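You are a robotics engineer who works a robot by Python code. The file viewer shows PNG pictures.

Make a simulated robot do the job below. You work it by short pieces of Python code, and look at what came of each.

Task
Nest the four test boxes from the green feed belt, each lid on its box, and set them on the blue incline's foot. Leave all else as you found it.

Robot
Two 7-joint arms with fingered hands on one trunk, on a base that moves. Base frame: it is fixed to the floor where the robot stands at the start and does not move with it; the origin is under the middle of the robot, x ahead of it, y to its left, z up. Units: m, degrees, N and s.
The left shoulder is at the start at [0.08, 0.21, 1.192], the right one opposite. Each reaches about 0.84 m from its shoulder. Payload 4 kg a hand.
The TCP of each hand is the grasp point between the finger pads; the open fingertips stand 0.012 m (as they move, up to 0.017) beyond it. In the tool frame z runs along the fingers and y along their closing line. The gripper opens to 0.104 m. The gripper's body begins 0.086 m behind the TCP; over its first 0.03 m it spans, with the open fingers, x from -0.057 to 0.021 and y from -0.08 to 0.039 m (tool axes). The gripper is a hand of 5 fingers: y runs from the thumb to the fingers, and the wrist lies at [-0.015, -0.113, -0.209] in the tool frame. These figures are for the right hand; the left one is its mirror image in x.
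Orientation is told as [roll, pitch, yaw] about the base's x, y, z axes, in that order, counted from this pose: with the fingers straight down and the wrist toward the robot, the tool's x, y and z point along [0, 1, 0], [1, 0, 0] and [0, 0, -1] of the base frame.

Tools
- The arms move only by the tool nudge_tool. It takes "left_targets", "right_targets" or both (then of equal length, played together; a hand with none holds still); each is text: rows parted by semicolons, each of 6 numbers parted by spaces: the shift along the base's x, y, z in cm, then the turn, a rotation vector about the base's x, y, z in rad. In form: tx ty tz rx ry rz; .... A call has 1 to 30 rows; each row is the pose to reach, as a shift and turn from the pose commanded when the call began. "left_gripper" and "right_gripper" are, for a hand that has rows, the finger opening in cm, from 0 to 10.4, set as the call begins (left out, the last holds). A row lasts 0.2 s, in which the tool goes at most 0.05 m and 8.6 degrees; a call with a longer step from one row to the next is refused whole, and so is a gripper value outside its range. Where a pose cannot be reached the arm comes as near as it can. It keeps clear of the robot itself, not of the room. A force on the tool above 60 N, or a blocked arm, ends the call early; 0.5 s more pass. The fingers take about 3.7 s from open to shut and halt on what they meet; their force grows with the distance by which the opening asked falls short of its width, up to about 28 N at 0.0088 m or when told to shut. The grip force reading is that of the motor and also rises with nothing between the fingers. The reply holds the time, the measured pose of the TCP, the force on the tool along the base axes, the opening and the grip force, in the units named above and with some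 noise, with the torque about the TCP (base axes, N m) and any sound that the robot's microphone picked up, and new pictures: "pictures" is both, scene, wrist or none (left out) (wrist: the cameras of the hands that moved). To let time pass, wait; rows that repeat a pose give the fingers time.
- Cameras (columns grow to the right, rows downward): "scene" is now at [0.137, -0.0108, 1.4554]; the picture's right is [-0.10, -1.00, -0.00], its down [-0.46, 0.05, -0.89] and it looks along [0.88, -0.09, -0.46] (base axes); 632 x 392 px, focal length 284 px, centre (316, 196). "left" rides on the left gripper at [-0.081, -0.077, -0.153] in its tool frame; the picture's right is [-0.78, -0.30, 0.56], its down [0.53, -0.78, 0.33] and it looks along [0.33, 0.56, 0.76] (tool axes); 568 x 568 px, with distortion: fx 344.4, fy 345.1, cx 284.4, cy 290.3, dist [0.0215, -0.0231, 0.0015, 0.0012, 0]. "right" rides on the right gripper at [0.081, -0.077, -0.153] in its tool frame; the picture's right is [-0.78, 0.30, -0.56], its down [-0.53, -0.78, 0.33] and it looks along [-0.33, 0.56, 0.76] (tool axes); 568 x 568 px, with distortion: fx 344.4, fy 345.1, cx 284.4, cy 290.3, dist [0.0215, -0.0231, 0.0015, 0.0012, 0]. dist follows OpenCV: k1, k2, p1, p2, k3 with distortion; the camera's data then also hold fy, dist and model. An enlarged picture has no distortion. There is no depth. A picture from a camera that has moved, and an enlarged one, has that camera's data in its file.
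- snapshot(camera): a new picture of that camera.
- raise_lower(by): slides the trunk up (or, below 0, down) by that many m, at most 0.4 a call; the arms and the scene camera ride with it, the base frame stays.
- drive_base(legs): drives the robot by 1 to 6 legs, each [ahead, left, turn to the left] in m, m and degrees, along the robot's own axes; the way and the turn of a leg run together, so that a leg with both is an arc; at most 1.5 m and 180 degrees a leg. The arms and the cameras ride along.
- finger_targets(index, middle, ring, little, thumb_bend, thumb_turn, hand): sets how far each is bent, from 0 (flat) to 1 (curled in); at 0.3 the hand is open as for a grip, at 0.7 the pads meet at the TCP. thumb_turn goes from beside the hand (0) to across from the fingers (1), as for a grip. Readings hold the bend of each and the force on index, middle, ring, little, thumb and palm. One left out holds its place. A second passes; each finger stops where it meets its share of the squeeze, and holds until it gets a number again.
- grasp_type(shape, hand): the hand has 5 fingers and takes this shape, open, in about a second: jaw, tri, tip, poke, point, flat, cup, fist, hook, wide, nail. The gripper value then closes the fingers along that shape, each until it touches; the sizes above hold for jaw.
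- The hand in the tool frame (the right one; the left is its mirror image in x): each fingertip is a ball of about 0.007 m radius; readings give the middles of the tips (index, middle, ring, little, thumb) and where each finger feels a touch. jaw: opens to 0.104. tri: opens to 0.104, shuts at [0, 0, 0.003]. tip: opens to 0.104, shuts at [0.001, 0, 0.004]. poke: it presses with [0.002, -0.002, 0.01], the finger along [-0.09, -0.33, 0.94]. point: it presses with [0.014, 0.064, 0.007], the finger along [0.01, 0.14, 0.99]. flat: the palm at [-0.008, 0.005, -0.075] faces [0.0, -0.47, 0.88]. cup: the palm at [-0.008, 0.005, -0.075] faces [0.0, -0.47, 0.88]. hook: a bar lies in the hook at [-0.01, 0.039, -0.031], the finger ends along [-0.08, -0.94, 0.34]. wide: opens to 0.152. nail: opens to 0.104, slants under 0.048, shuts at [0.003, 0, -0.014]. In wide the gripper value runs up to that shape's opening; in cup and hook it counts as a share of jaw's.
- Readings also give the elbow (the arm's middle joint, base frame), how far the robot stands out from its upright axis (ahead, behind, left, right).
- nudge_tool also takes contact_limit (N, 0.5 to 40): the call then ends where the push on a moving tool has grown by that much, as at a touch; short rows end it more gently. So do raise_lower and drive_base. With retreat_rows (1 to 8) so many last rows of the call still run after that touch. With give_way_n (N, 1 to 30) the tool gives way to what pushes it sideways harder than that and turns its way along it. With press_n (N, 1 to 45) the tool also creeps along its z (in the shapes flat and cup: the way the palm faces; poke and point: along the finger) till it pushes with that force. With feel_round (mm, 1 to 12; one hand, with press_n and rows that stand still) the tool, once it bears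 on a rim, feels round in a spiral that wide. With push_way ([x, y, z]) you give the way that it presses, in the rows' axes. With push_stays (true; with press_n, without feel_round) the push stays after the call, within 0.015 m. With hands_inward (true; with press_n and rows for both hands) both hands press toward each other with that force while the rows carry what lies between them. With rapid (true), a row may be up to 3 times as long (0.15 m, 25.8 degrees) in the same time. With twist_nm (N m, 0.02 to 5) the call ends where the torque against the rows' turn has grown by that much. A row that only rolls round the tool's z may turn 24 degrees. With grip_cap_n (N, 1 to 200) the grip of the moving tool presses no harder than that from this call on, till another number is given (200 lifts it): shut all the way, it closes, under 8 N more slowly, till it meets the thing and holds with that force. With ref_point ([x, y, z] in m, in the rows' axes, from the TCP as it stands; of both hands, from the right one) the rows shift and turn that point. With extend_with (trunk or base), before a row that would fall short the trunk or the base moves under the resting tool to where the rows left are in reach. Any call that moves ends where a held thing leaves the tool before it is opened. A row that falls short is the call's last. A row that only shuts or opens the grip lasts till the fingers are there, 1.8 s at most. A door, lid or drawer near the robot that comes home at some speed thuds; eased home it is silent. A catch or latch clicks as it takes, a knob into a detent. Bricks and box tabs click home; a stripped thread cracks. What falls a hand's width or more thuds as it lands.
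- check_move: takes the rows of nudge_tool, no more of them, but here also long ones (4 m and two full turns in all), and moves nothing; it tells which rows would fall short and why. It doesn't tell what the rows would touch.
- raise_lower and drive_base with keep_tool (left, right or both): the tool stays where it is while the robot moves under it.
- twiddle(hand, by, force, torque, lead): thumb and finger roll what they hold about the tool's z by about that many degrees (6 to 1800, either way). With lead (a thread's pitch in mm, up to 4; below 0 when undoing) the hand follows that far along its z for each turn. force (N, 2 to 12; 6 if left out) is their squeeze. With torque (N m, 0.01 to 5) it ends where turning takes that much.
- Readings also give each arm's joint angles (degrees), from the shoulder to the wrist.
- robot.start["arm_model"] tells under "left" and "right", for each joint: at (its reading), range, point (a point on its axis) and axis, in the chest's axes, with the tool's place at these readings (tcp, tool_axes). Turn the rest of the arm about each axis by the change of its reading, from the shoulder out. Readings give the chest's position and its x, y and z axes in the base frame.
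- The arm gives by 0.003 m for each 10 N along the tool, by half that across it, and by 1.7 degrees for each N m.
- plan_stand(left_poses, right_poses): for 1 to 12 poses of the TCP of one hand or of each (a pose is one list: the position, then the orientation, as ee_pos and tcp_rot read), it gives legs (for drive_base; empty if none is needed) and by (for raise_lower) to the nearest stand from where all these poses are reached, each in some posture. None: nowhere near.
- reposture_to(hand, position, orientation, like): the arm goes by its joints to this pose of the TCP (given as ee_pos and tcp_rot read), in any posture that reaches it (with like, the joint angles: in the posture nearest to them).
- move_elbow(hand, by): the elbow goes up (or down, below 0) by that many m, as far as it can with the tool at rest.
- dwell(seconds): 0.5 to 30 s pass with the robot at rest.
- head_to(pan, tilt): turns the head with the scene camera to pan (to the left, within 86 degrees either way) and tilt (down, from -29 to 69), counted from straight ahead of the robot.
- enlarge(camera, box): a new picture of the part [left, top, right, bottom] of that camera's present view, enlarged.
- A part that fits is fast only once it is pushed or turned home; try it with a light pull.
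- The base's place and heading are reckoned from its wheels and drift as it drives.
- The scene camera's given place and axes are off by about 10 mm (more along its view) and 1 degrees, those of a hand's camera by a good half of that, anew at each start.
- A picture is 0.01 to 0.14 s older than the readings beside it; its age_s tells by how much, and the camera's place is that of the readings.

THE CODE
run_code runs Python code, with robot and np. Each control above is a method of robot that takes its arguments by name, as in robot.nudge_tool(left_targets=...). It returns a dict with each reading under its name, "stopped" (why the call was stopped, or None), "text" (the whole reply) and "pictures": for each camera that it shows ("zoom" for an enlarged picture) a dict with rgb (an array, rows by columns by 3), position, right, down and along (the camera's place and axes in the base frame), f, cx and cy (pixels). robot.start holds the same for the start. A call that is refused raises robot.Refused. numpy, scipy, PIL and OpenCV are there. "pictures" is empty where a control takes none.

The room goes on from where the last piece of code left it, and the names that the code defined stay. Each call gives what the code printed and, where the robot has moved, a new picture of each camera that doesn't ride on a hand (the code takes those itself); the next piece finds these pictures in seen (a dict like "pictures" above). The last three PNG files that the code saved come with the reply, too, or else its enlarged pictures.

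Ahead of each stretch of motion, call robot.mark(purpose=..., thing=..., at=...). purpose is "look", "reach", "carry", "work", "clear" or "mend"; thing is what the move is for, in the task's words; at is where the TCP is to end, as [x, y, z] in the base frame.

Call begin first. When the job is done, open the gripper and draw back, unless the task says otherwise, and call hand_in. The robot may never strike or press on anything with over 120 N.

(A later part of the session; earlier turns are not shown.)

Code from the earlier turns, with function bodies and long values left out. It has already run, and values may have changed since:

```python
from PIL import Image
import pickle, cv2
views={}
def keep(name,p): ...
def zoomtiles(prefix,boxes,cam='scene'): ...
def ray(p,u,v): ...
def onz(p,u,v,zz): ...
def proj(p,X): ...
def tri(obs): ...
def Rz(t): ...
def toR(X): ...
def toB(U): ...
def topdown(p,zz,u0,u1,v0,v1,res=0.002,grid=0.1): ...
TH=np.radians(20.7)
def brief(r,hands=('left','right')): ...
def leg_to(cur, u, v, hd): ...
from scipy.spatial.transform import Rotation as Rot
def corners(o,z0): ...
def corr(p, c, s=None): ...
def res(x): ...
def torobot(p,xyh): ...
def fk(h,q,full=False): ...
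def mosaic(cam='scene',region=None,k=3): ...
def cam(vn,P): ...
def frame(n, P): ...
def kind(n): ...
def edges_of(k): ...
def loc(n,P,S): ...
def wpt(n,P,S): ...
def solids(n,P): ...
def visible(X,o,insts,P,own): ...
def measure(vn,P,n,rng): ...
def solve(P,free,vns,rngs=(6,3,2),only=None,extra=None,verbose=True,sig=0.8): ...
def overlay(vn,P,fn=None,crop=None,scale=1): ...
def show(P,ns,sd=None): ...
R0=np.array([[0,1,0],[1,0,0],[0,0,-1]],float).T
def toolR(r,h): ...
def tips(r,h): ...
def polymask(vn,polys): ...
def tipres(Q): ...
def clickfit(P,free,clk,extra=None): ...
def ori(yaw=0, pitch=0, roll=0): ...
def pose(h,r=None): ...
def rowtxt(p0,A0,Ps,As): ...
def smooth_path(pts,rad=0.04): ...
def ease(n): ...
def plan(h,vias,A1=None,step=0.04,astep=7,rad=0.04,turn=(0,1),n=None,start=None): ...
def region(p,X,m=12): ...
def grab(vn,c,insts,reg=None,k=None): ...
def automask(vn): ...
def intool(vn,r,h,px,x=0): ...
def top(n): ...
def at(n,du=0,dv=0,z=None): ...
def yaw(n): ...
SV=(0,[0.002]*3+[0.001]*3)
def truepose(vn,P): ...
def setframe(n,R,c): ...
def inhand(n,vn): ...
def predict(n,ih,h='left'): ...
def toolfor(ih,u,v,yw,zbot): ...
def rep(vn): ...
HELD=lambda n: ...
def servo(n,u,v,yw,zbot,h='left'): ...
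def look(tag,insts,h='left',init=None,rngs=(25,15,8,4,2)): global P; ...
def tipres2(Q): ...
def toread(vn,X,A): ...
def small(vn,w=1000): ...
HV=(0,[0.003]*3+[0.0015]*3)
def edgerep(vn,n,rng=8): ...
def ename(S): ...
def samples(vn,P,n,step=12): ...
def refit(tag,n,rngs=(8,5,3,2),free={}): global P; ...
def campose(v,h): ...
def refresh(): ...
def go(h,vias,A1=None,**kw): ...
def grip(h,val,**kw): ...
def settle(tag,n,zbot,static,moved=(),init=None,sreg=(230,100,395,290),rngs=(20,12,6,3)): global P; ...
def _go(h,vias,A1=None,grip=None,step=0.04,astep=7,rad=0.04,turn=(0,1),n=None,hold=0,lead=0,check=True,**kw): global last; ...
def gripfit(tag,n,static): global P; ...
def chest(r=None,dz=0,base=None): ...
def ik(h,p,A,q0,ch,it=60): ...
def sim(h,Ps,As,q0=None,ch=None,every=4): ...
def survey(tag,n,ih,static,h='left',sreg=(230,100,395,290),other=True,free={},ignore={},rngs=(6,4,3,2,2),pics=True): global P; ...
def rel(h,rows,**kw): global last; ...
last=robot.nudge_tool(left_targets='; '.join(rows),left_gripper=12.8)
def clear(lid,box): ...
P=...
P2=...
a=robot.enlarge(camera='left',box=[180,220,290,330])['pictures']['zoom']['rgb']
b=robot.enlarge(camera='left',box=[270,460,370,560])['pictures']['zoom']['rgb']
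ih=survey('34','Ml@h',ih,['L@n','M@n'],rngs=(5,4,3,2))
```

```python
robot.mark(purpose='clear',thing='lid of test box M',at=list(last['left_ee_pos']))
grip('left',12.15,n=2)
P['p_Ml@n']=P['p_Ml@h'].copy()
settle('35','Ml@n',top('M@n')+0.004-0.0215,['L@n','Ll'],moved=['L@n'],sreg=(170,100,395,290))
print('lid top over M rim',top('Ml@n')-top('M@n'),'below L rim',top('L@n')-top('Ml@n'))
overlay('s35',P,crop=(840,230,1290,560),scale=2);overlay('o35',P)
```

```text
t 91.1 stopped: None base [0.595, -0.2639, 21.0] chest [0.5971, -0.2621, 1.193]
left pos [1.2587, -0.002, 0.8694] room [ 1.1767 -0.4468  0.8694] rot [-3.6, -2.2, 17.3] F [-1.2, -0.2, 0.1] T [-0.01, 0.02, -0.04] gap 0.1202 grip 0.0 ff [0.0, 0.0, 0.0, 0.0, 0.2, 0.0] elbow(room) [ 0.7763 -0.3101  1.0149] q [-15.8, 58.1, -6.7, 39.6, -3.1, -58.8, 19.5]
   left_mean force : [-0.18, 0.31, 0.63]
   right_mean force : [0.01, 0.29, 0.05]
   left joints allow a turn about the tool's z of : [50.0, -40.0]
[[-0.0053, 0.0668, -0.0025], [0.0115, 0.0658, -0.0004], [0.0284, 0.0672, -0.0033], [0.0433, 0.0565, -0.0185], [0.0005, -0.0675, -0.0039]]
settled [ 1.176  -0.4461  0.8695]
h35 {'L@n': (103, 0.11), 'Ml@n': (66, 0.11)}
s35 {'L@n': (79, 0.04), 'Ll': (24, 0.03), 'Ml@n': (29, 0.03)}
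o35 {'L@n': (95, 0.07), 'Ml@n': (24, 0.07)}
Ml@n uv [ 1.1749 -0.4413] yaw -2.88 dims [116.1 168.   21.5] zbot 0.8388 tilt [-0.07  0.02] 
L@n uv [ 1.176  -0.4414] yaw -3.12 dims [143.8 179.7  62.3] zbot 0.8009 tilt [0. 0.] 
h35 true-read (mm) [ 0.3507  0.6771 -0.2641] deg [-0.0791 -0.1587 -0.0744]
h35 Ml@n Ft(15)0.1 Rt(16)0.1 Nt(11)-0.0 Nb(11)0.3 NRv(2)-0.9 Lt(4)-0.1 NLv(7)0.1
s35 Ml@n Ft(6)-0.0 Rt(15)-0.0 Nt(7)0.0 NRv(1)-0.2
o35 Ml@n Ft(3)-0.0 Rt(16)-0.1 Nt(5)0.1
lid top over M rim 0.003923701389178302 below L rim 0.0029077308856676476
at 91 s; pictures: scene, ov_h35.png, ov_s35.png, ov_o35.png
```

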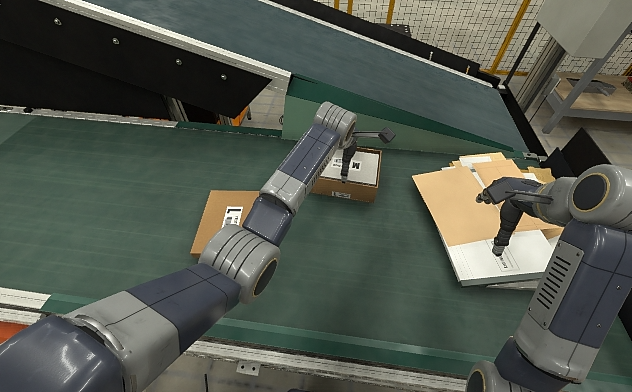

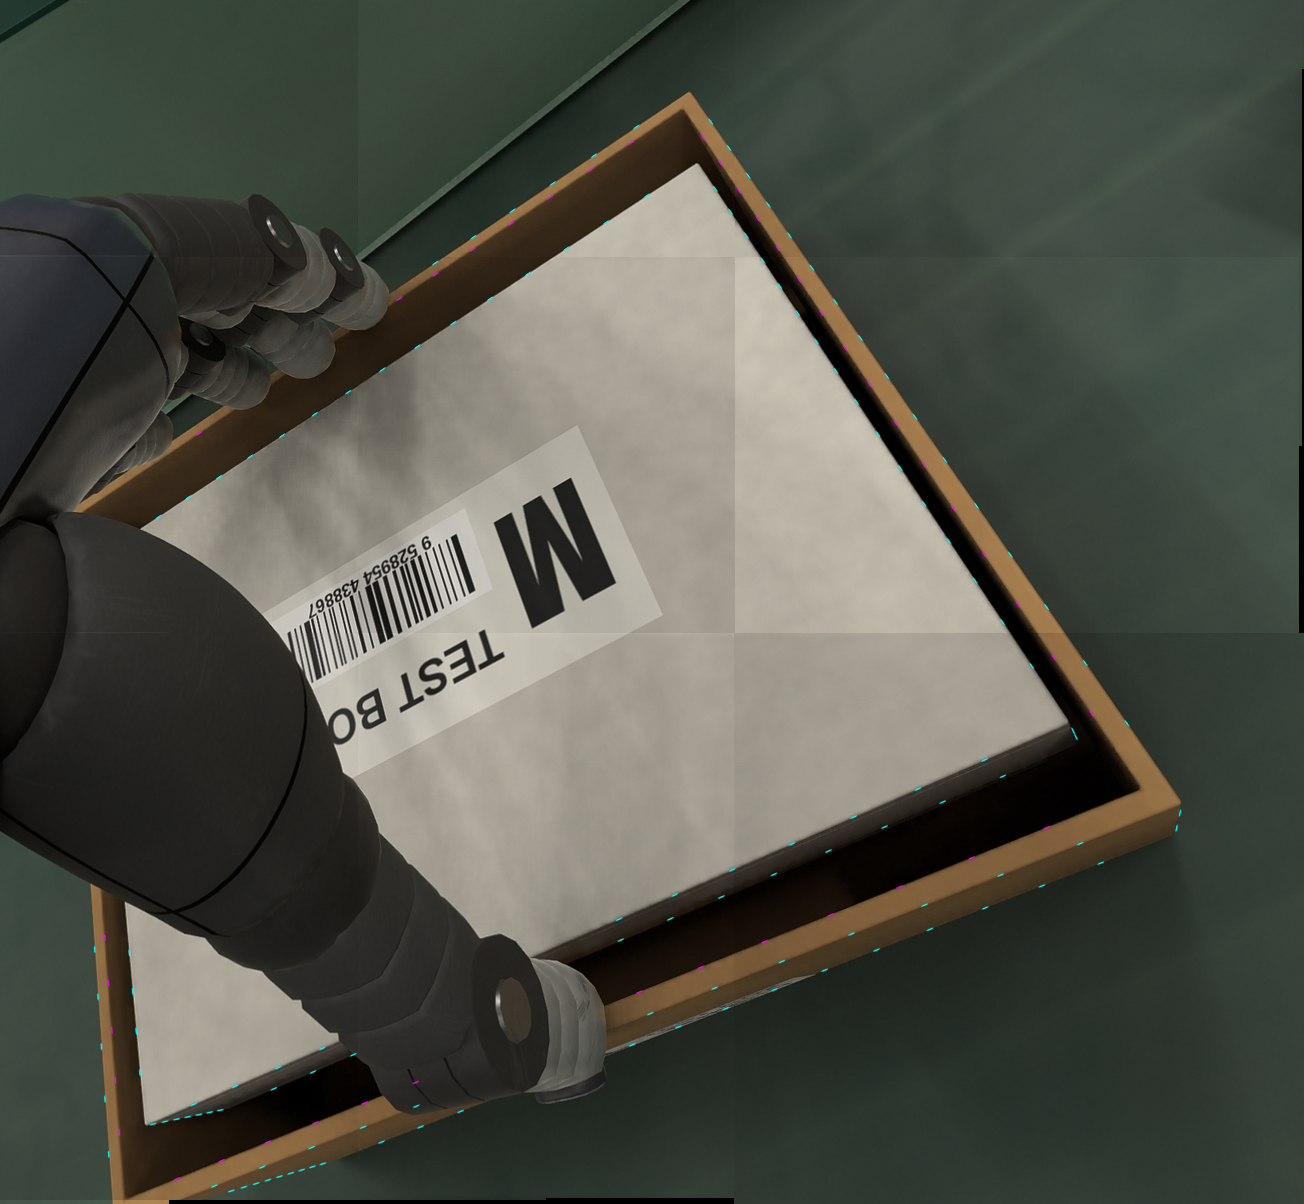

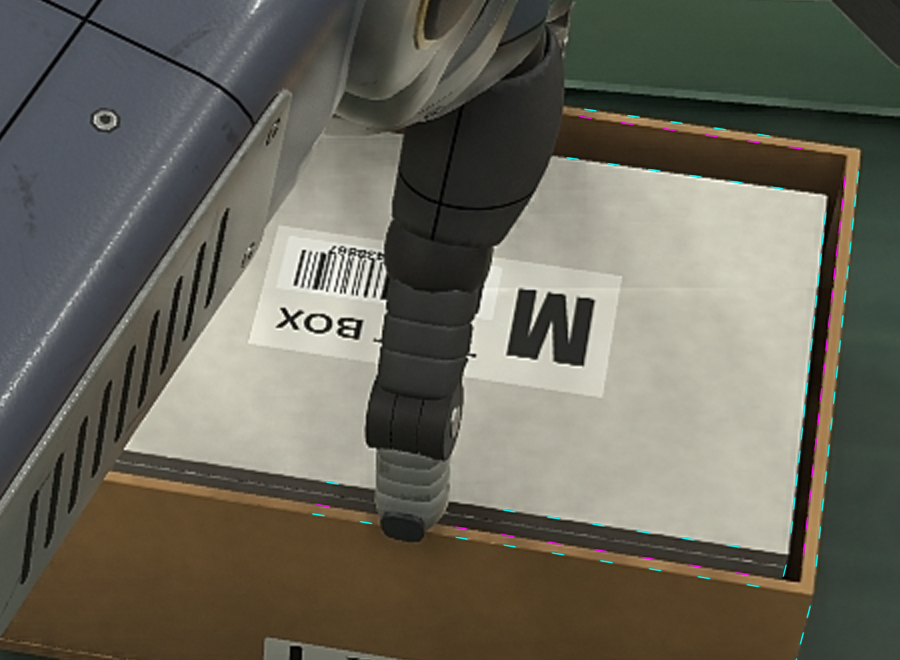

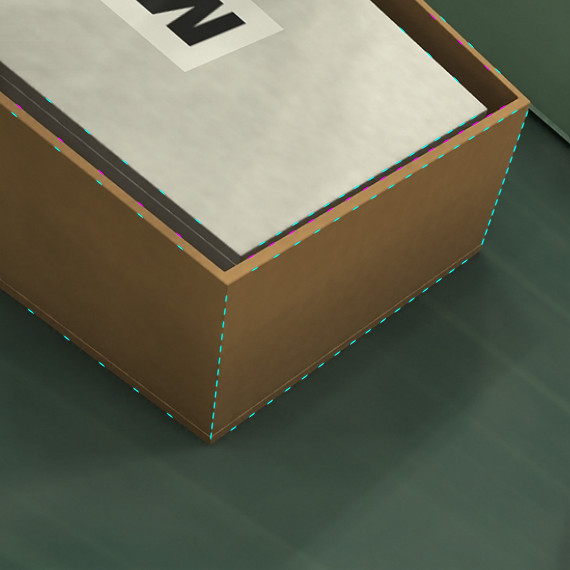

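```python
RB=0.0068
IDX=np.array([-0.006,0.0295,0.0043]);THL=np.array([0.0,-0.030,0.0028])   # left tips at 4.4 cm
THR=np.array([0.0,-0.0371,0.0032])                                          # right thumb at 5.8 cm
def sideori(yw,lean,idx,th):
    # attitude with the thumb-index line level and along room yaw yw, leaning by lean about that line
    t=R0@(idx-th);t/=np.linalg.norm(t);ax=np.cross(t,[1,0,0]);Rm=Rot.from_rotvec(ax/np.linalg.norm(ax)*np.arcsin(np.linalg.norm(ax))).as_matrix()
    return Rz(TH+np.radians(yw))@Rot.from_euler('x',lean,degrees=True).as_matrix()@Rm@R0
HL=P['d_Ll'][0]/2+0.0002
Y0=yaw('Ll');Y1=yaw('L@n')+90
LEAN=-4;AR=ori(52,pitch=-18)
def pinch(u,v,yw,ztop,gap=0.0,depth=0.006,gl=None,gr=None):
    e=np.array([np.cos(np.radians(yw)),np.sin(np.radians(yw)),0]);t=np.array([-e[1],e[0],0]);c=np.array([u,v,ztop-depth])
    AL=sideori(yw-90,LEAN,IDX,THL);pl=toB(c+e*(HL+RB+(gap if gl is None else gl)))-AL@(IDX+THL)/2
    s=RB*np.radians(yw-(Y0*0.3+Y1*0.7))      # the right thumb rolls along the face
    pr=toB(c-e*(HL+RB+(gap if gr is None else gr))+t*s)-AR@THR
    return (pl,AL),(pr,AR)
def capsules(h,p,A,pts):
    sx=-1 if h=='left' else 1;T=lambda x:toR(A@(np.array(x)*[sx,1,1])+p)
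    return [(pts[1],pts[3],0.055),(pts[3],pts[5],0.052),(pts[5],T([-0.017,0,-0.09]),0.045),(T([0.081,-0.08,-0.16]),T([0.06,-0.08,-0.16]),0.03),(T([-0.017,0.03,-0.06]),T([-0.01,0.02,-0.02]),0.035)]
def mindist(a,b):
    t=np.linspace(0,1,15)[:,None];best=9
    for a0,a1,ra in a:
        for b0,b1,rb in b:
            best=min(best,np.linalg.norm((a0+t*(a1-a0))[:,None]-(b0+t*(b1-b0))[None],axis=2).min()-ra-rb)
    return best
def sim2(Ls,Rs,q=None,ch=None,every=3):
    ql,qr=q or (last['left_joint angles'],last['right_joint angles']);ch=ch or chest();md=9
    for i,(l,r_) in enumerate(zip(Ls,Rs)):
        ql,el,pl=ik('left',*l,ql,ch);qr,er,pr=ik('right',*r_,qr,ch);d=mindist(capsules('left',*l,pl),capsules('right',*r_,pr));md=min(md,d)
        if every and (i%every==0 or i==len(Ls)-1): print(i,'L e%.3f'%el,ql.round(0),pl[3].round(2),'| R e%.3f'%er,qr.round(0),pr[3].round(2),'gap %.3f'%d)
    print('min gap',round(md,3));return ql,qr
cl=at('Ll');(pl,AL),(pr,_)=pinch(cl[0],cl[1],Y0,cl[2]+0.028,gap=0.008)
pl0=toR(pose('left')[0]);pr0=toR(pose('right')[0]);N=20
tl,PL,ALs=plan('left',[pl0+[0,0,0.04],toR(pl)*[1,1,0]+[0,-0.02,0.90],toR(pl)],AL,turn=(0.12,0.95),rad=0.03,n=N)
tr,PR,ARs=plan('right',[toR(pr)*[1,1,0]+[0,-0.04,0.90],toR(pr)],AR,turn=(0,0.8),rad=0.04,n=N)
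q=sim2(list(zip(PL,ALs)),list(zip(PR,ARs)))
print(robot.check_move(left_targets=tl,right_targets=tr)['text'])
cb=at('L@n')
def lidpath(n):
    out=[]
    pts,s=smooth_path([cl,cl+[0,0,0.02],[1.0,-0.33,cl[2]+0.04],[1.04,-0.40,0.905],[cb[0],cb[1],0.905],[cb[0],cb[1],0.895]],0.05)
    for e in ease(n):
        p=[np.interp(e*s[-1],s,pts[:,i]) for i in range(3)];w=np.clip((e-0.03)/0.7,0,1);out.append((*p[:2],Y0+(Y1-Y0)*w,p[2]))
    return out
path=[(cl[0],cl[1],Y0,cl[2])]+lidpath(20)+[(cb[0],cb[1],Y1,0.867)]
pp=[pinch(*x) for x in path]
q=sim2([x[0] for x in pp],[x[1] for x in pp],q)
print(robot.check_move(left_targets=rowtxt(*pose('left'),[PL[6],PL[12],pl]+[x[0][0] for x in pp],[ALs[6],ALs[12],AL]+[x[0][1] for x in pp]),right_targets=rowtxt(*pose('right'),[PR[6],PR[12],pr]+[x[1][0] for x in pp],[ARs[6],ARs[12],AR]+[x[1][1] for x in pp]))['text'])
```

```text
0 L e0.000 [-16.  59.  -7.  39.  -3. -59.  20.] [ 0.78 -0.31  1.02] | R e0.000 [  15.   30.   -3.  110.   10. -103.   -8.] [ 0.67 -0.7   0.92] gap 0.177
3 L e0.000 [-14.  59.  -6.  46.  -2. -65.  17.] [ 0.78 -0.3   1.02] | R e0.000 [  10.   25.   -6.  114.   11. -100.   -6.] [ 0.65 -0.69  0.91] gap 0.141
6 L e0.000 [ -5.  53.  -4.  55.  14. -71. -11.] [ 0.77 -0.26  1.  ] | R e0.000 [  1.  19. -12. 117.  11. -92.  -2.] [ 0.62 -0.67  0.9 ] gap 0.121
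9 L e0.000 [  4.  53.  -2.  55.  28. -80. -37.] [ 0.77 -0.23  1.  ] | R e0.000 [ -8.  18. -19. 113.   9. -81.   1.] [ 0.62 -0.66  0.9 ] gap 0.108
12 L e0.000 [ 13.  57.  -1.  48.  37. -90. -60.] [ 0.78 -0.19  1.01] | R e0.000 [-17.  22. -25. 103.  10. -70.   2.] [ 0.64 -0.65  0.91] gap 0.082
15 L e0.000 [ 19.  65.  -2.  31.  40. -96. -83.] [ 0.79 -0.16  1.05] | R e0.000 [-28.  30. -29.  88.   7. -59.   9.] [ 0.67 -0.61  0.92] gap 0.033
18 L e0.000 [ 20.  71.  -3.  12.  41. -91. -97.] [ 0.8  -0.15  1.08] | R e0.000 [-35.  34. -30.  75.   3. -51.  16.] [ 0.68 -0.59  0.93] gap 0.040
19 L e0.000 [ 21.  71.  -3.  10.  41. -90. -97.] [ 0.8  -0.15  1.08] | R e0.000 [-35.  34. -30.  74.   3. -50.  17.] [ 0.68 -0.58  0.93] gap 0.042
min gap 0.028
every row is in reach
left fingertips at the last pose, as now bent (base frame): [[1.105, 0.174, 0.852], [1.119, 0.185, 0.848], [1.132, 0.193, 0.85], [1.139, 0.212, 0.865], [1.032, 0.288, 0.851]]
right fingertips at the last pose, as now bent (base frame): [[0.902, 0.203, 0.876], [0.918, 0.199, 0.875], [0.934, 0.193, 0.879], [0.946, 0.181, 0.896], [0.874, 0.095, 0.84]]
0 L e0.000 [ 21.  68.  -3.  11.  41. -88. -99.] [ 0.8  -0.15  1.06] | R e0.000 [-35.  34. -30.  69.   3. -45.  16.] [ 0.67 -0.59  0.93] gap 0.051
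3 L e0.000 [ 21.  63.  -3.  24.  41. -92. -90.] [ 0.78 -0.15  1.04] | R e0.000 [-31.  32. -30.  75.   5. -49.  12.] [ 0.67 -0.6   0.93] gap 0.029
6 L e0.000 [ 17.  49.  -1.  51.  37. -88. -64.] [ 0.75 -0.18  0.98] | R e0.000 [-17.  23. -29.  89.  16. -54.  -6.] [ 0.65 -0.64  0.91] gap 0.078
9 L e0.000 [ 11.  39.  -1.  72.  27. -83. -36.] [ 0.71 -0.21  0.95] | R e0.000 [ -3.  22. -24.  93.  31. -62. -24.] [ 0.64 -0.67  0.91] gap 0.089
12 L e0.000 [  2.  37.  -3.  82.  10. -81.  -5.] [ 0.7  -0.24  0.94] | R e0.000 [  5.  33. -19.  84.  42. -68. -35.] [ 0.69 -0.68  0.93] gap 0.097
15 L e0.000 [ -4.  44.  -4.  71.  -0. -77.  11.] [ 0.74 -0.26  0.96] | R e0.000 [  6.  48. -16.  60.  50. -65. -46.] [ 0.75 -0.69  0.98] gap 0.099
18 L e0.000 [ -6.  55.  -4.  51.  -1. -68.  13.] [ 0.78 -0.27  1.  ] | R e0.000 [  4.  59. -14.  38.  56. -61. -57.] [ 0.79 -0.69  1.02] gap 0.099
21 L e0.000 [ -6.  54.  -4.  45.  -1. -61.  14.] [ 0.77 -0.27  1.  ] | R e0.000 [  3.  60. -12.  29.  58. -56. -64.] [ 0.79 -0.68  1.03] gap 0.099
min gap 0.029
every row is in reach
left fingertips at the last pose, as now bent (base frame): [[1.288, 0.126, 0.868], [1.28, 0.142, 0.865], [1.274, 0.157, 0.867], [1.258, 0.167, 0.882], [1.162, 0.077, 0.868]]
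right fingertips at the last pose, as now bent (base frame): [[1.304, -0.008, 0.892], [1.321, -0.012, 0.892], [1.337, -0.018, 0.895], [1.349, -0.03, 0.913], [1.277, -0.116, 0.857]]
at 91 s; pictures: scene
```

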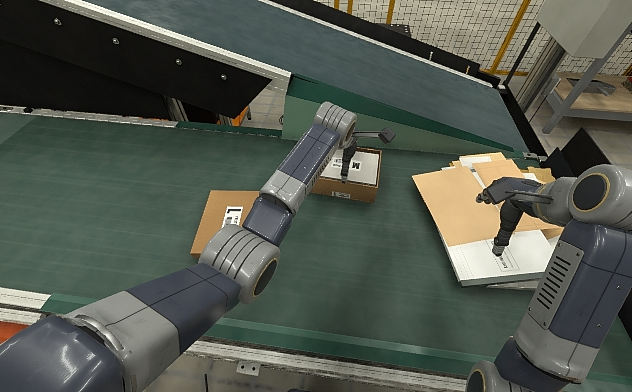

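```python
LEAN=-1
def ryaw(yw): return 62-14*(yw-Y0)/(Y1-Y0)
def pinch(u,v,yw,ztop,gap=0.0,depth=0.005,gl=None,gr=None):
    e=np.array([np.cos(np.radians(yw)),np.sin(np.radians(yw)),0]);t=np.array([-e[1],e[0],0]);c=np.array([u,v,ztop-depth])
    AL=sideori(yw-90,LEAN,IDX,THL);pl=toB(c+e*(HL+RB+(gap if gl is None else gl)))-AL@(IDX+THL)/2
    ym=Y0*0.3+Y1*0.7;s=RB*np.radians(yw-ym-(ryaw(yw)-ryaw(ym)));AR=ori(ryaw(yw),pitch=-18)
    pr=toB(c-e*(HL+RB+(gap if gr is None else gr))+t*s)-AR@THR
    return (pl,AL),(pr,AR)
(pl,AL),(pr,AR)=pinch(cl[0],cl[1],Y0,cl[2]+0.026,gap=0.008)
tl,PL,ALs=plan('left',[pl0+[0,0,0.04],toR(pl)*[1,1,0]+[0,-0.02,0.90],toR(pl)],AL,turn=(0.12,0.95),rad=0.03,n=N)
tr,PR,ARs=plan('right',[toR(pr)*[1,1,0]+[0,-0.04,0.885],toR(pr)],AR,turn=(0,0.8),rad=0.04,n=N)
q=sim2(list(zip(PL,ALs)),list(zip(PR,ARs)),every=10)
pp=[pinch(*x) for x in path];q=sim2([x[0] for x in pp],[x[1] for x in pp],q,every=7)
def both(tl,tr,hold=0,**kw):
    global last
    tl+=('; '+tl.split('; ')[-1])*hold;tr+=('; '+tr.split('; ')[-1])*hold
    c=robot.check_move(left_targets=tl,right_targets=tr)['text']
    if 'every row' not in c: print('NOT MOVED:',c);raise RuntimeError('out of reach')
    last=robot.nudge_tool(left_targets=tl,right_targets=tr,**kw);brief(last);refresh()
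    for h in ('left','right'): print(h,'settled',toR(pose(h)[0]),last[h+'_fingertips'])
robot.mark(purpose='reach',thing='lid of test box L',at=(pl-[0,0,0.026]).tolist())
both('; '.join(tl.split('; ')[1:]),'; '.join(tr.split('; ')[1:]),hold=1,left_gripper=4.4,right_gripper=5.8,grip_cap_n=200)
look('36','Ll'.split(),'left');look('37','Ll'.split(),'right')
```

```text
0 L e0.000 [-16.  59.  -7.  39.  -3. -59.  20.] [ 0.78 -0.31  1.02] | R e0.000 [  15.   30.   -3.  110.   10. -103.   -8.] [ 0.67 -0.7   0.92] gap 0.177
10 L e0.000 [  7.  53.  -2.  56.  31. -82. -45.] [ 0.77 -0.22  0.99] | R e0.000 [ -9.  18. -20. 109.  18. -76.  -9.] [ 0.62 -0.66  0.9 ] gap 0.106
19 L e0.000 [ 21.  66.  -4.  20.  41. -92. -96.] [ 0.79 -0.15  1.05] | R e0.000 [-33.  35. -29.  72.  17. -48.  -1.] [ 0.68 -0.59  0.94] gap 0.037
min gap 0.037
0 L e0.000 [ 21.  63.  -4.  21.  41. -90. -98.] [ 0.78 -0.15  1.04] | R e0.000 [-33.  34. -29.  68.  18. -43.  -3.] [ 0.68 -0.59  0.93] gap 0.042
7 L e0.000 [ 15.  43.  -1.  63.  34. -85. -55.] [ 0.73 -0.19  0.96] | R e0.000 [-12.  22. -25.  90.  27. -58. -20.] [ 0.64 -0.65  0.91] gap 0.072
14 L e0.000 [ -4.  41.  -5.  78.  -3. -80.  11.] [ 0.72 -0.26  0.95] | R e0.000 [  4.  42. -14.  70.  43. -66. -39.] [ 0.73 -0.68  0.96] gap 0.089
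21 L e0.000 [ -7.  55.  -5.  45.  -4. -62.  15.] [ 0.77 -0.27  1.  ] | R e0.000 [  2.  58. -10.  34.  53. -55. -59.] [ 0.79 -0.68  1.01] gap 0.089
min gap 0.035
t 96.3 stopped: None base [0.595, -0.2639, 21.0] chest [0.5963, -0.2597, 1.1922]
left pos [1.0699, 0.231, 0.8457] room [ 1.0825 -0.1621  0.8457] rot [-0.9, -1.4, -54.8] F [-0.1, 0.6, 0.0] T [0.01, -0.01, -0.01] gap 0.0436 grip 0.1 ff [0.1, 0.1, 0.0, 0.0, 0.1, 0.0] elbow(room) [ 0.7839 -0.1492  1.0474] q [21.2, 65.0, -3.0, 22.8, 40.9, -92.5, -95.6]
right pos [0.8854, 0.1477, 0.8599] room [ 0.8805 -0.1748  0.8599] rot [0.1, -17.8, 82.4] F [-0.1, -0.1, -0.2] T [-0.01, 0.0, -0.01] gap 0.0573 grip 0.1 ff [0.0, 0.1, 0.0, 0.0, 0.1, 0.0] elbow(room) [ 0.6754 -0.5885  0.9305] q [-33.3, 33.8, -27.8, 74.0, 16.2, -49.1, -0.9]
   left joints allow a turn about the tool's z of : [10.0, -100.0]
   right joints allow a turn about the tool's z of : [60.0, -100.0]
left settled [ 1.0816 -0.1619  0.846 ] [[-0.006, 0.029, 0.004], [0.0112, 0.0295, 0.0043], [0.0288, 0.0303, 0.0005], [0.0425, 0.0312, -0.0116], [0.0003, -0.03, 0.0028]]
right settled [ 0.8806 -0.1741  0.859 ] [[0.0059, 0.0363, 0.0038], [-0.0105, 0.0363, 0.0036], [-0.0271, 0.037, 0.0003], [-0.0416, 0.0394, -0.012], [-0.0006, -0.0371, 0.0036]]
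h36 {'Ll': (38, 0.03)}
h36 true-read (mm) [ 0.7936 -2.2708  0.1036] deg [-0.0416 -0.037  -0.0164]
h37 {'Ll': (51, 0.09)}
h37 true-read (mm) [-1.934   0.8939  1.483 ] deg [0.0411 0.0722 0.0597]
at 96 s; pictures: scene, ov_h36.png, ov_h37.png
```

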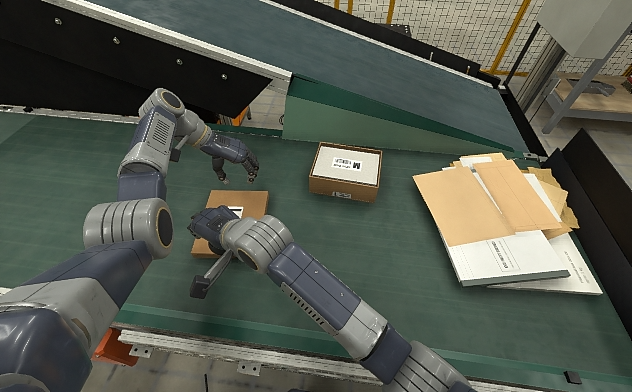

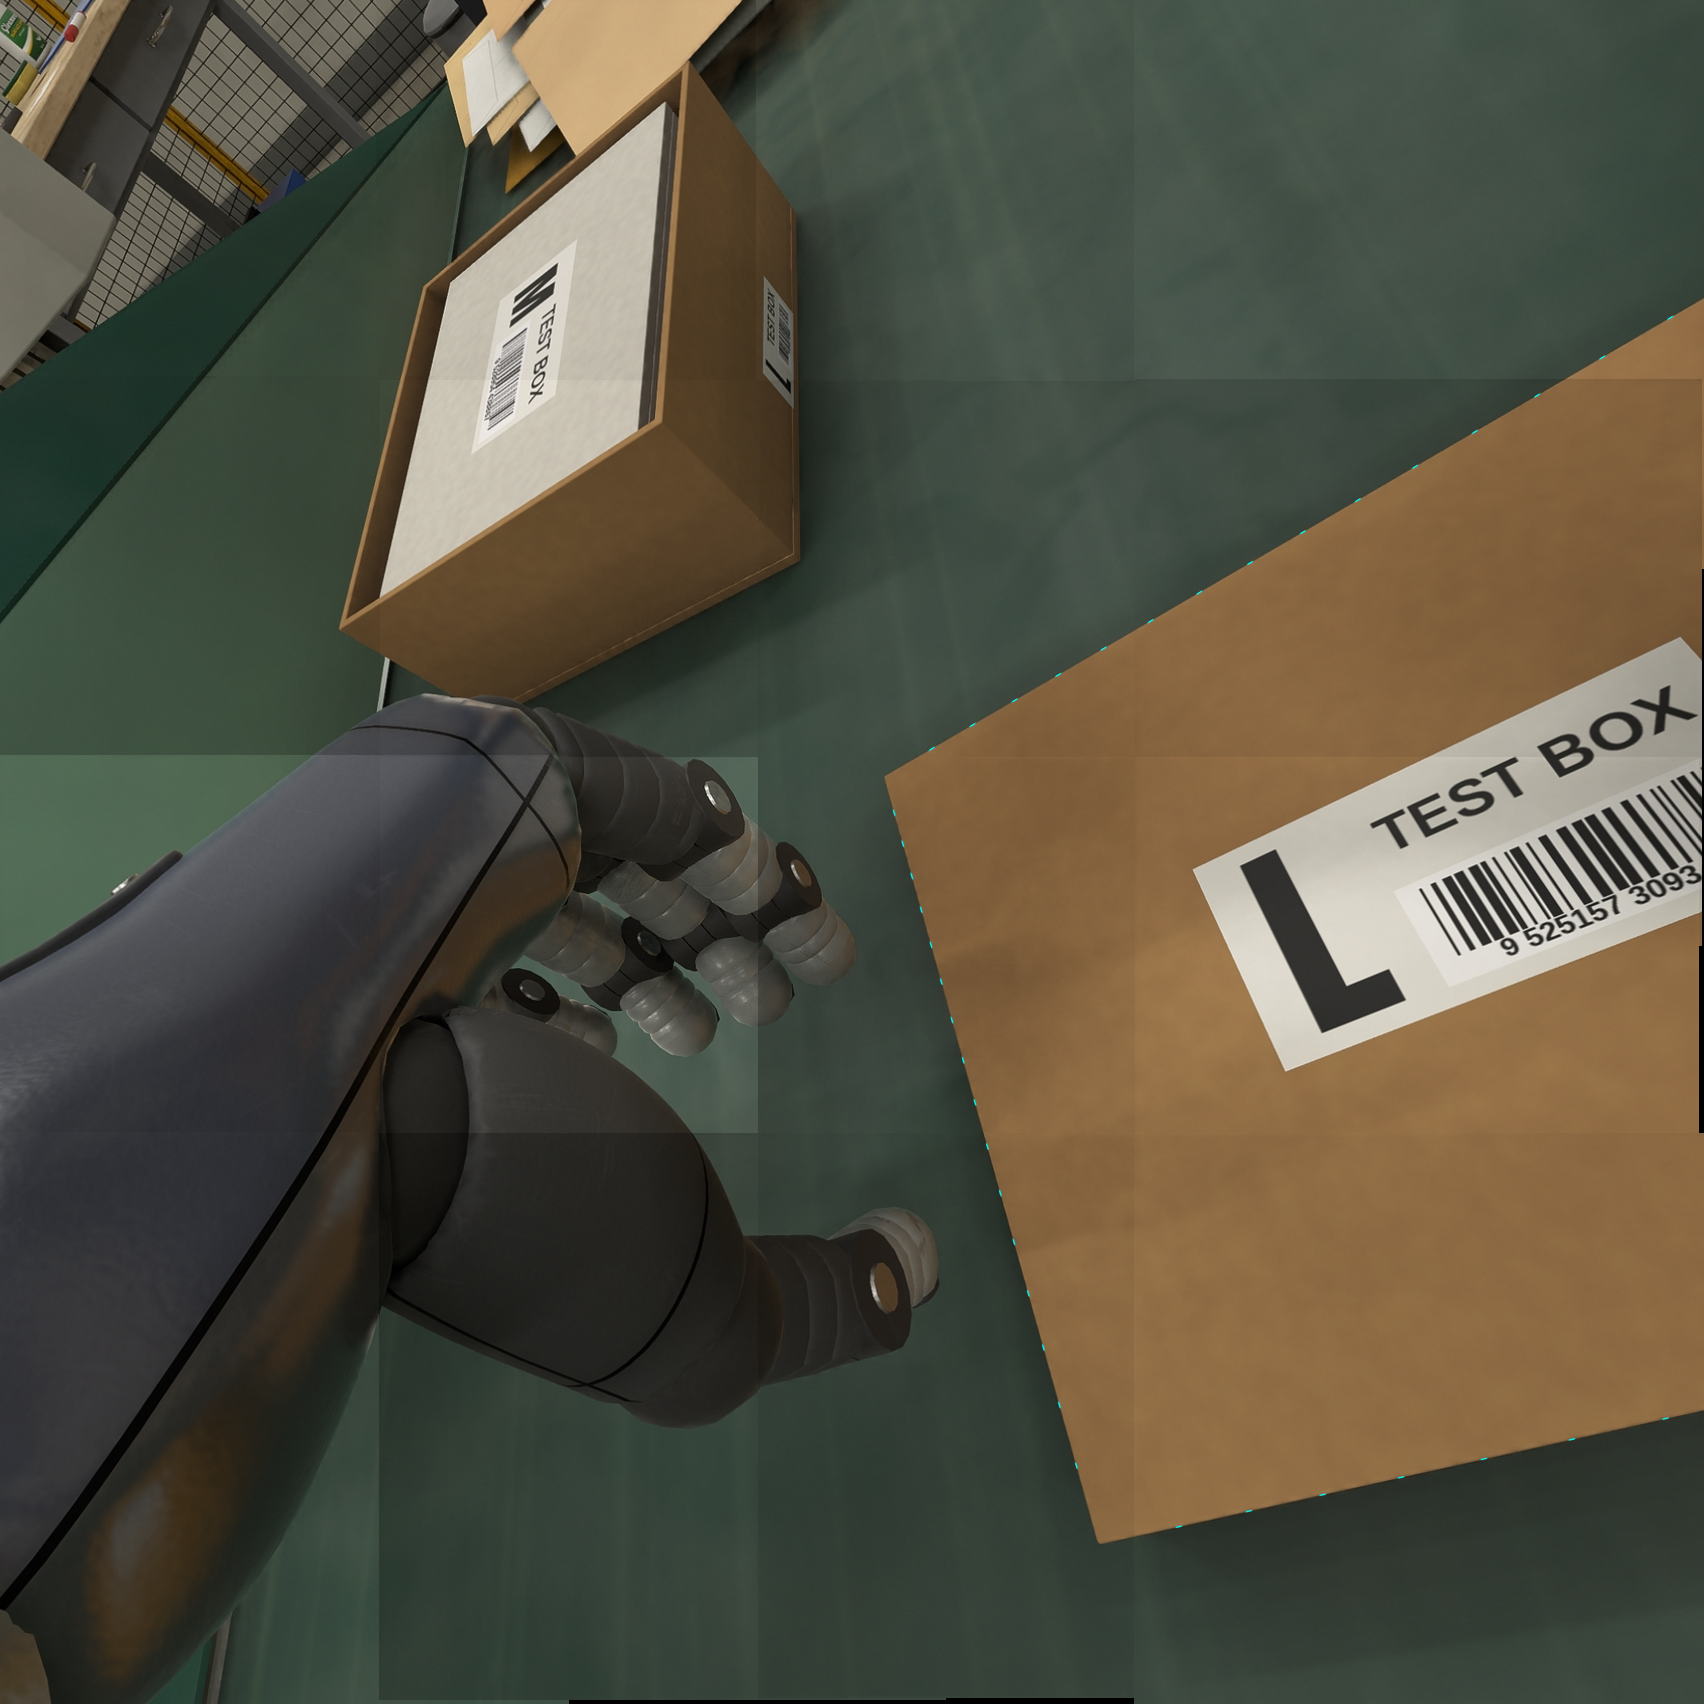

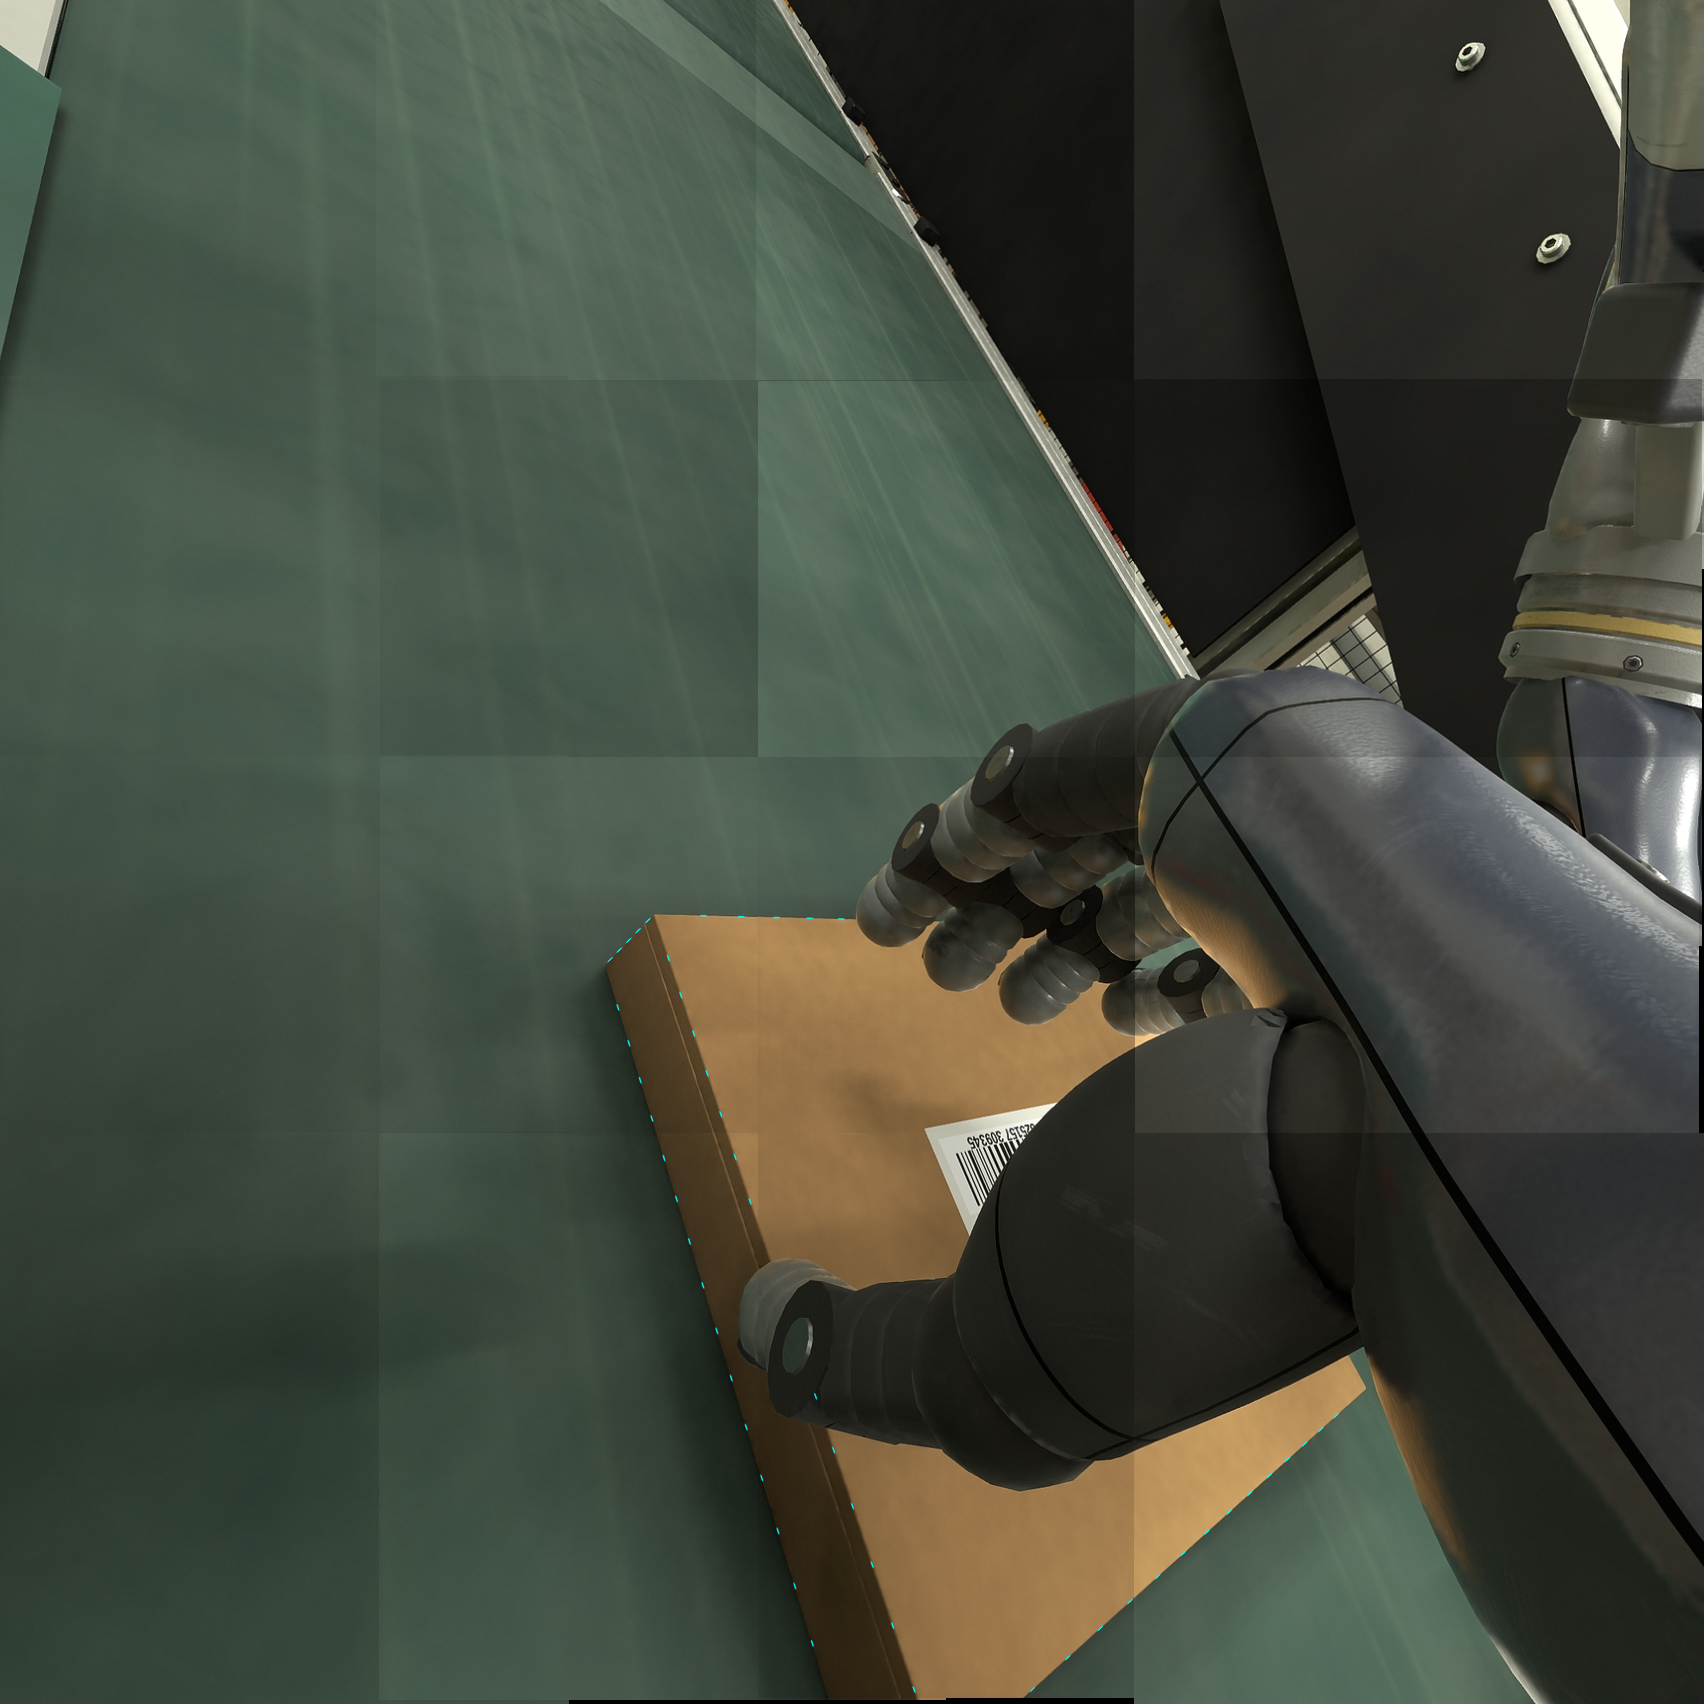

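```python
views['h36']['insts']=['Ll','L@n','Ml@n'];P,sd=solve(P,{'v_h36':HV},['h36'],rngs=(8,4,2));rep('h36')
print(proj(corr(views['h37'],P['cam_right']),tips(last,'right'))[:3]-[(890,910),(960,952),(1037,985)])
tp_={'left':truepose('h36',P),'right':truepose('h37',P)}
def rows2(pp,start): return rowtxt(*start['left'],[x[0][0] for x in pp],[x[0][1] for x in pp]),rowtxt(*start['right'],[x[1][0] for x in pp],[x[1][1] for x in pp])
seq=[(0.021,0.008),(0.012,0.007),(0.004,0.005),(0.0,0.003),(0,0.001),(0,-0.0005),(0,-0.0018)]
pp=[pinch(cl[0],cl[1],Y0,cl[2]+a,gap=b) for a,b in seq]
both(*rows2(pp,tp_),hold=2)
def survey2(tag,n,static,sreg=(170,100,395,290),rngs=(20,12,6,3),guess=None,hands=('left','right'),ihs=None):
    global P
    vs=[]
    for h in hands:
        vn=h[0].upper()+tag;grab(vn,h,static+[n]);vs.append(vn);P['v_'+vn]=np.zeros(6)
    grab('s'+tag,'scene',static+[n],sreg)
    if static: P,sd=solve(P,{'v_s'+tag:SV},['s'+tag],rngs=(6,3),only=static,verbose=False)
    if ihs: p0,A=truepose(vs[0],P);setframe(n,A@ihs[0],A@ihs[1]+p0)
    P,sd=solve(P,HELD(n),['s'+tag],rngs=(12,7,4),only=[n],verbose=False)
    for vn in vs: P,sd=solve(P,{'v_'+vn:HV},[vn],rngs=rngs,verbose=False)
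    vs.append('s'+tag)
    P,sd=solve(P,{**{'v_'+v:(SV if v[0]=='s' else HV) for v in vs},**HELD(n)},vs,rngs=(8,4,3,2));show(P,[n])
    for vn in vs: edgerep(vn,n,5)
    R,cc=frame(n,P);out={}
    for h in hands:
        vn=h[0].upper()+tag;rep(vn);out[h]=truepose(vn,P);T=np.array(last[h+'_fingertips'])
        print(h,'tips in the thing (mm)',(((T@out[h][1].T+out[h][0]-cc)@R)*1000).round(1).tolist())
    ims=[]
    for vn in vs[:-1]: overlay(vn,P,'/tmp/x.png');ims.append(np.array(Image.open('/tmp/x.png').resize((950,950),Image.LANCZOS)))
    Image.fromarray(np.hstack(ims)).save('hands.png');overlay('s'+tag,P)
    return out
P['p_Ll@h']=P['p_Ll'].copy();P['e_Ll@h']=np.zeros(3)
tp_=survey2('38','Ll@h',['L@n','Ml@n'])
```

```text
h36 {'Ll': (38, 0.06), 'L@n': (172, 0.08), 'Ml@n': (49, 0.11)}
h36 true-read (mm) [ 0.8047 -2.2509  0.09  ] deg [-0.0265 -0.0327  0.0017]
[[  2.2882 -17.2026]
 [ -3.0657 -15.1485]
 [ -6.6988 -12.6159]]
t 98.4 stopped: None base [0.595, -0.2639, 21.0] chest [0.5964, -0.2598, 1.1922]
left pos [1.0623, 0.2271, 0.8222] room [ 1.074  -0.1631  0.8222] rot [-1.3, -1.4, -55.3] F [1.9, 1.8, 0.5] T [0.0, -0.02, 0.05] gap 0.0443 grip 0.1 ff [1.5, 0.0, 0.0, 0.0, 1.4, 0.0] elbow(room) [ 0.779  -0.1463  1.0405] q [21.3, 63.2, -3.0, 21.4, 40.7, -90.8, -97.8]
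right pos [0.8967, 0.1537, 0.8305] room [ 0.8931 -0.1732  0.8305] rot [0.1, -17.8, 82.3] F [-2.5, -1.8, 1.3] T [-0.06, 0.02, -0.06] gap 0.0609 grip 0.0 ff [0.0, 0.1, 0.1, 0.1, 2.5, 0.0] elbow(room) [ 0.6769 -0.5874  0.933 ] q [-33.0, 33.9, -27.8, 68.2, 18.1, -43.7, -3.5]
   left_mean force : [1.72, 1.01, 0.01]
   left_touch : [[-0.0124, 0.0286, 0.0039], None, None, None, [-0.0054, -0.0308, 0.0009]]
   right_mean force : [-1.76, -1.49, 0.74]
   right_touch : [None, None, None, None, [-0.0032, -0.0353, 0.0057]]
   left joints allow a turn about the tool's z of : [10.0, -110.0]
   right joints allow a turn about the tool's z of : [60.0, -90.0]
left settled [ 1.0734 -0.1624  0.8209] [[-0.006, 0.029, 0.004], [0.0112, 0.0295, 0.0043], [0.0288, 0.0303, 0.0005], [0.0425, 0.0312, -0.0116], [0.0013, -0.0299, 0.003]]
right settled [ 0.893  -0.172   0.8312] [[0.0059, 0.0363, 0.0038], [-0.0105, 0.0363, 0.0036], [-0.0271, 0.037, 0.0003], [-0.0416, 0.0394, -0.012], [0.0009, -0.0369, 0.0041]]
L38 {'L@n': (176, 0.11), 'Ml@n': (49, 0.14), 'Ll@h': (30, 0.05)}
R38 {'Ll@h': (41, 0.13)}
s38 {'L@n': (158, 0.03), 'Ml@n': (63, 0.05), 'Ll@h': (46, 0.14)}
Ll@h uv [ 0.9713 -0.1804] yaw 8.52 dims [187.9 151.9  21.4] zbot 0.8009 tilt [ 0.   -0.01] 
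L38 Ll@h Ft(10)-0.0 Rt(13)0.0 Lt(7)0.1
R38 Ll@h Rt(9)0.0 Nt(11)0.1 Nb(11)0.0 Lt(4)0.3 NLv(6)-0.4
s38 Ll@h Ft(11)0.1 Rt(6)0.1 Rb(5)0.4 FRv(2)-0.0 Nt(7)-0.0 Nb(6)0.1 Lt(7)-0.0 NLv(2)-0.3
L38 true-read (mm) [ 0.8322 -2.5198  0.2301] deg [ 0.0031 -0.0168 -0.123 ]
left tips in the thing (mm) [[100.8, -29.5, 17.1], [118.0, -28.4, 16.4], [135.6, -27.5, 19.8], [149.6, -26.7, 31.5], [102.5, 29.8, 16.5]]
R38 true-read (mm) [-1.761   0.3866  1.6011] deg [-0.0673  0.0559  0.115 ]
right tips in the thing (mm) [[-61.2, 52.7, 39.4], [-48.1, 42.9, 39.5], [-35.0, 32.7, 42.8], [-24.3, 22.8, 55.3], [-98.9, -6.0, 16.8]]
at 98 s; pictures: scene, x.png, hands.png, ov_s38.png
```

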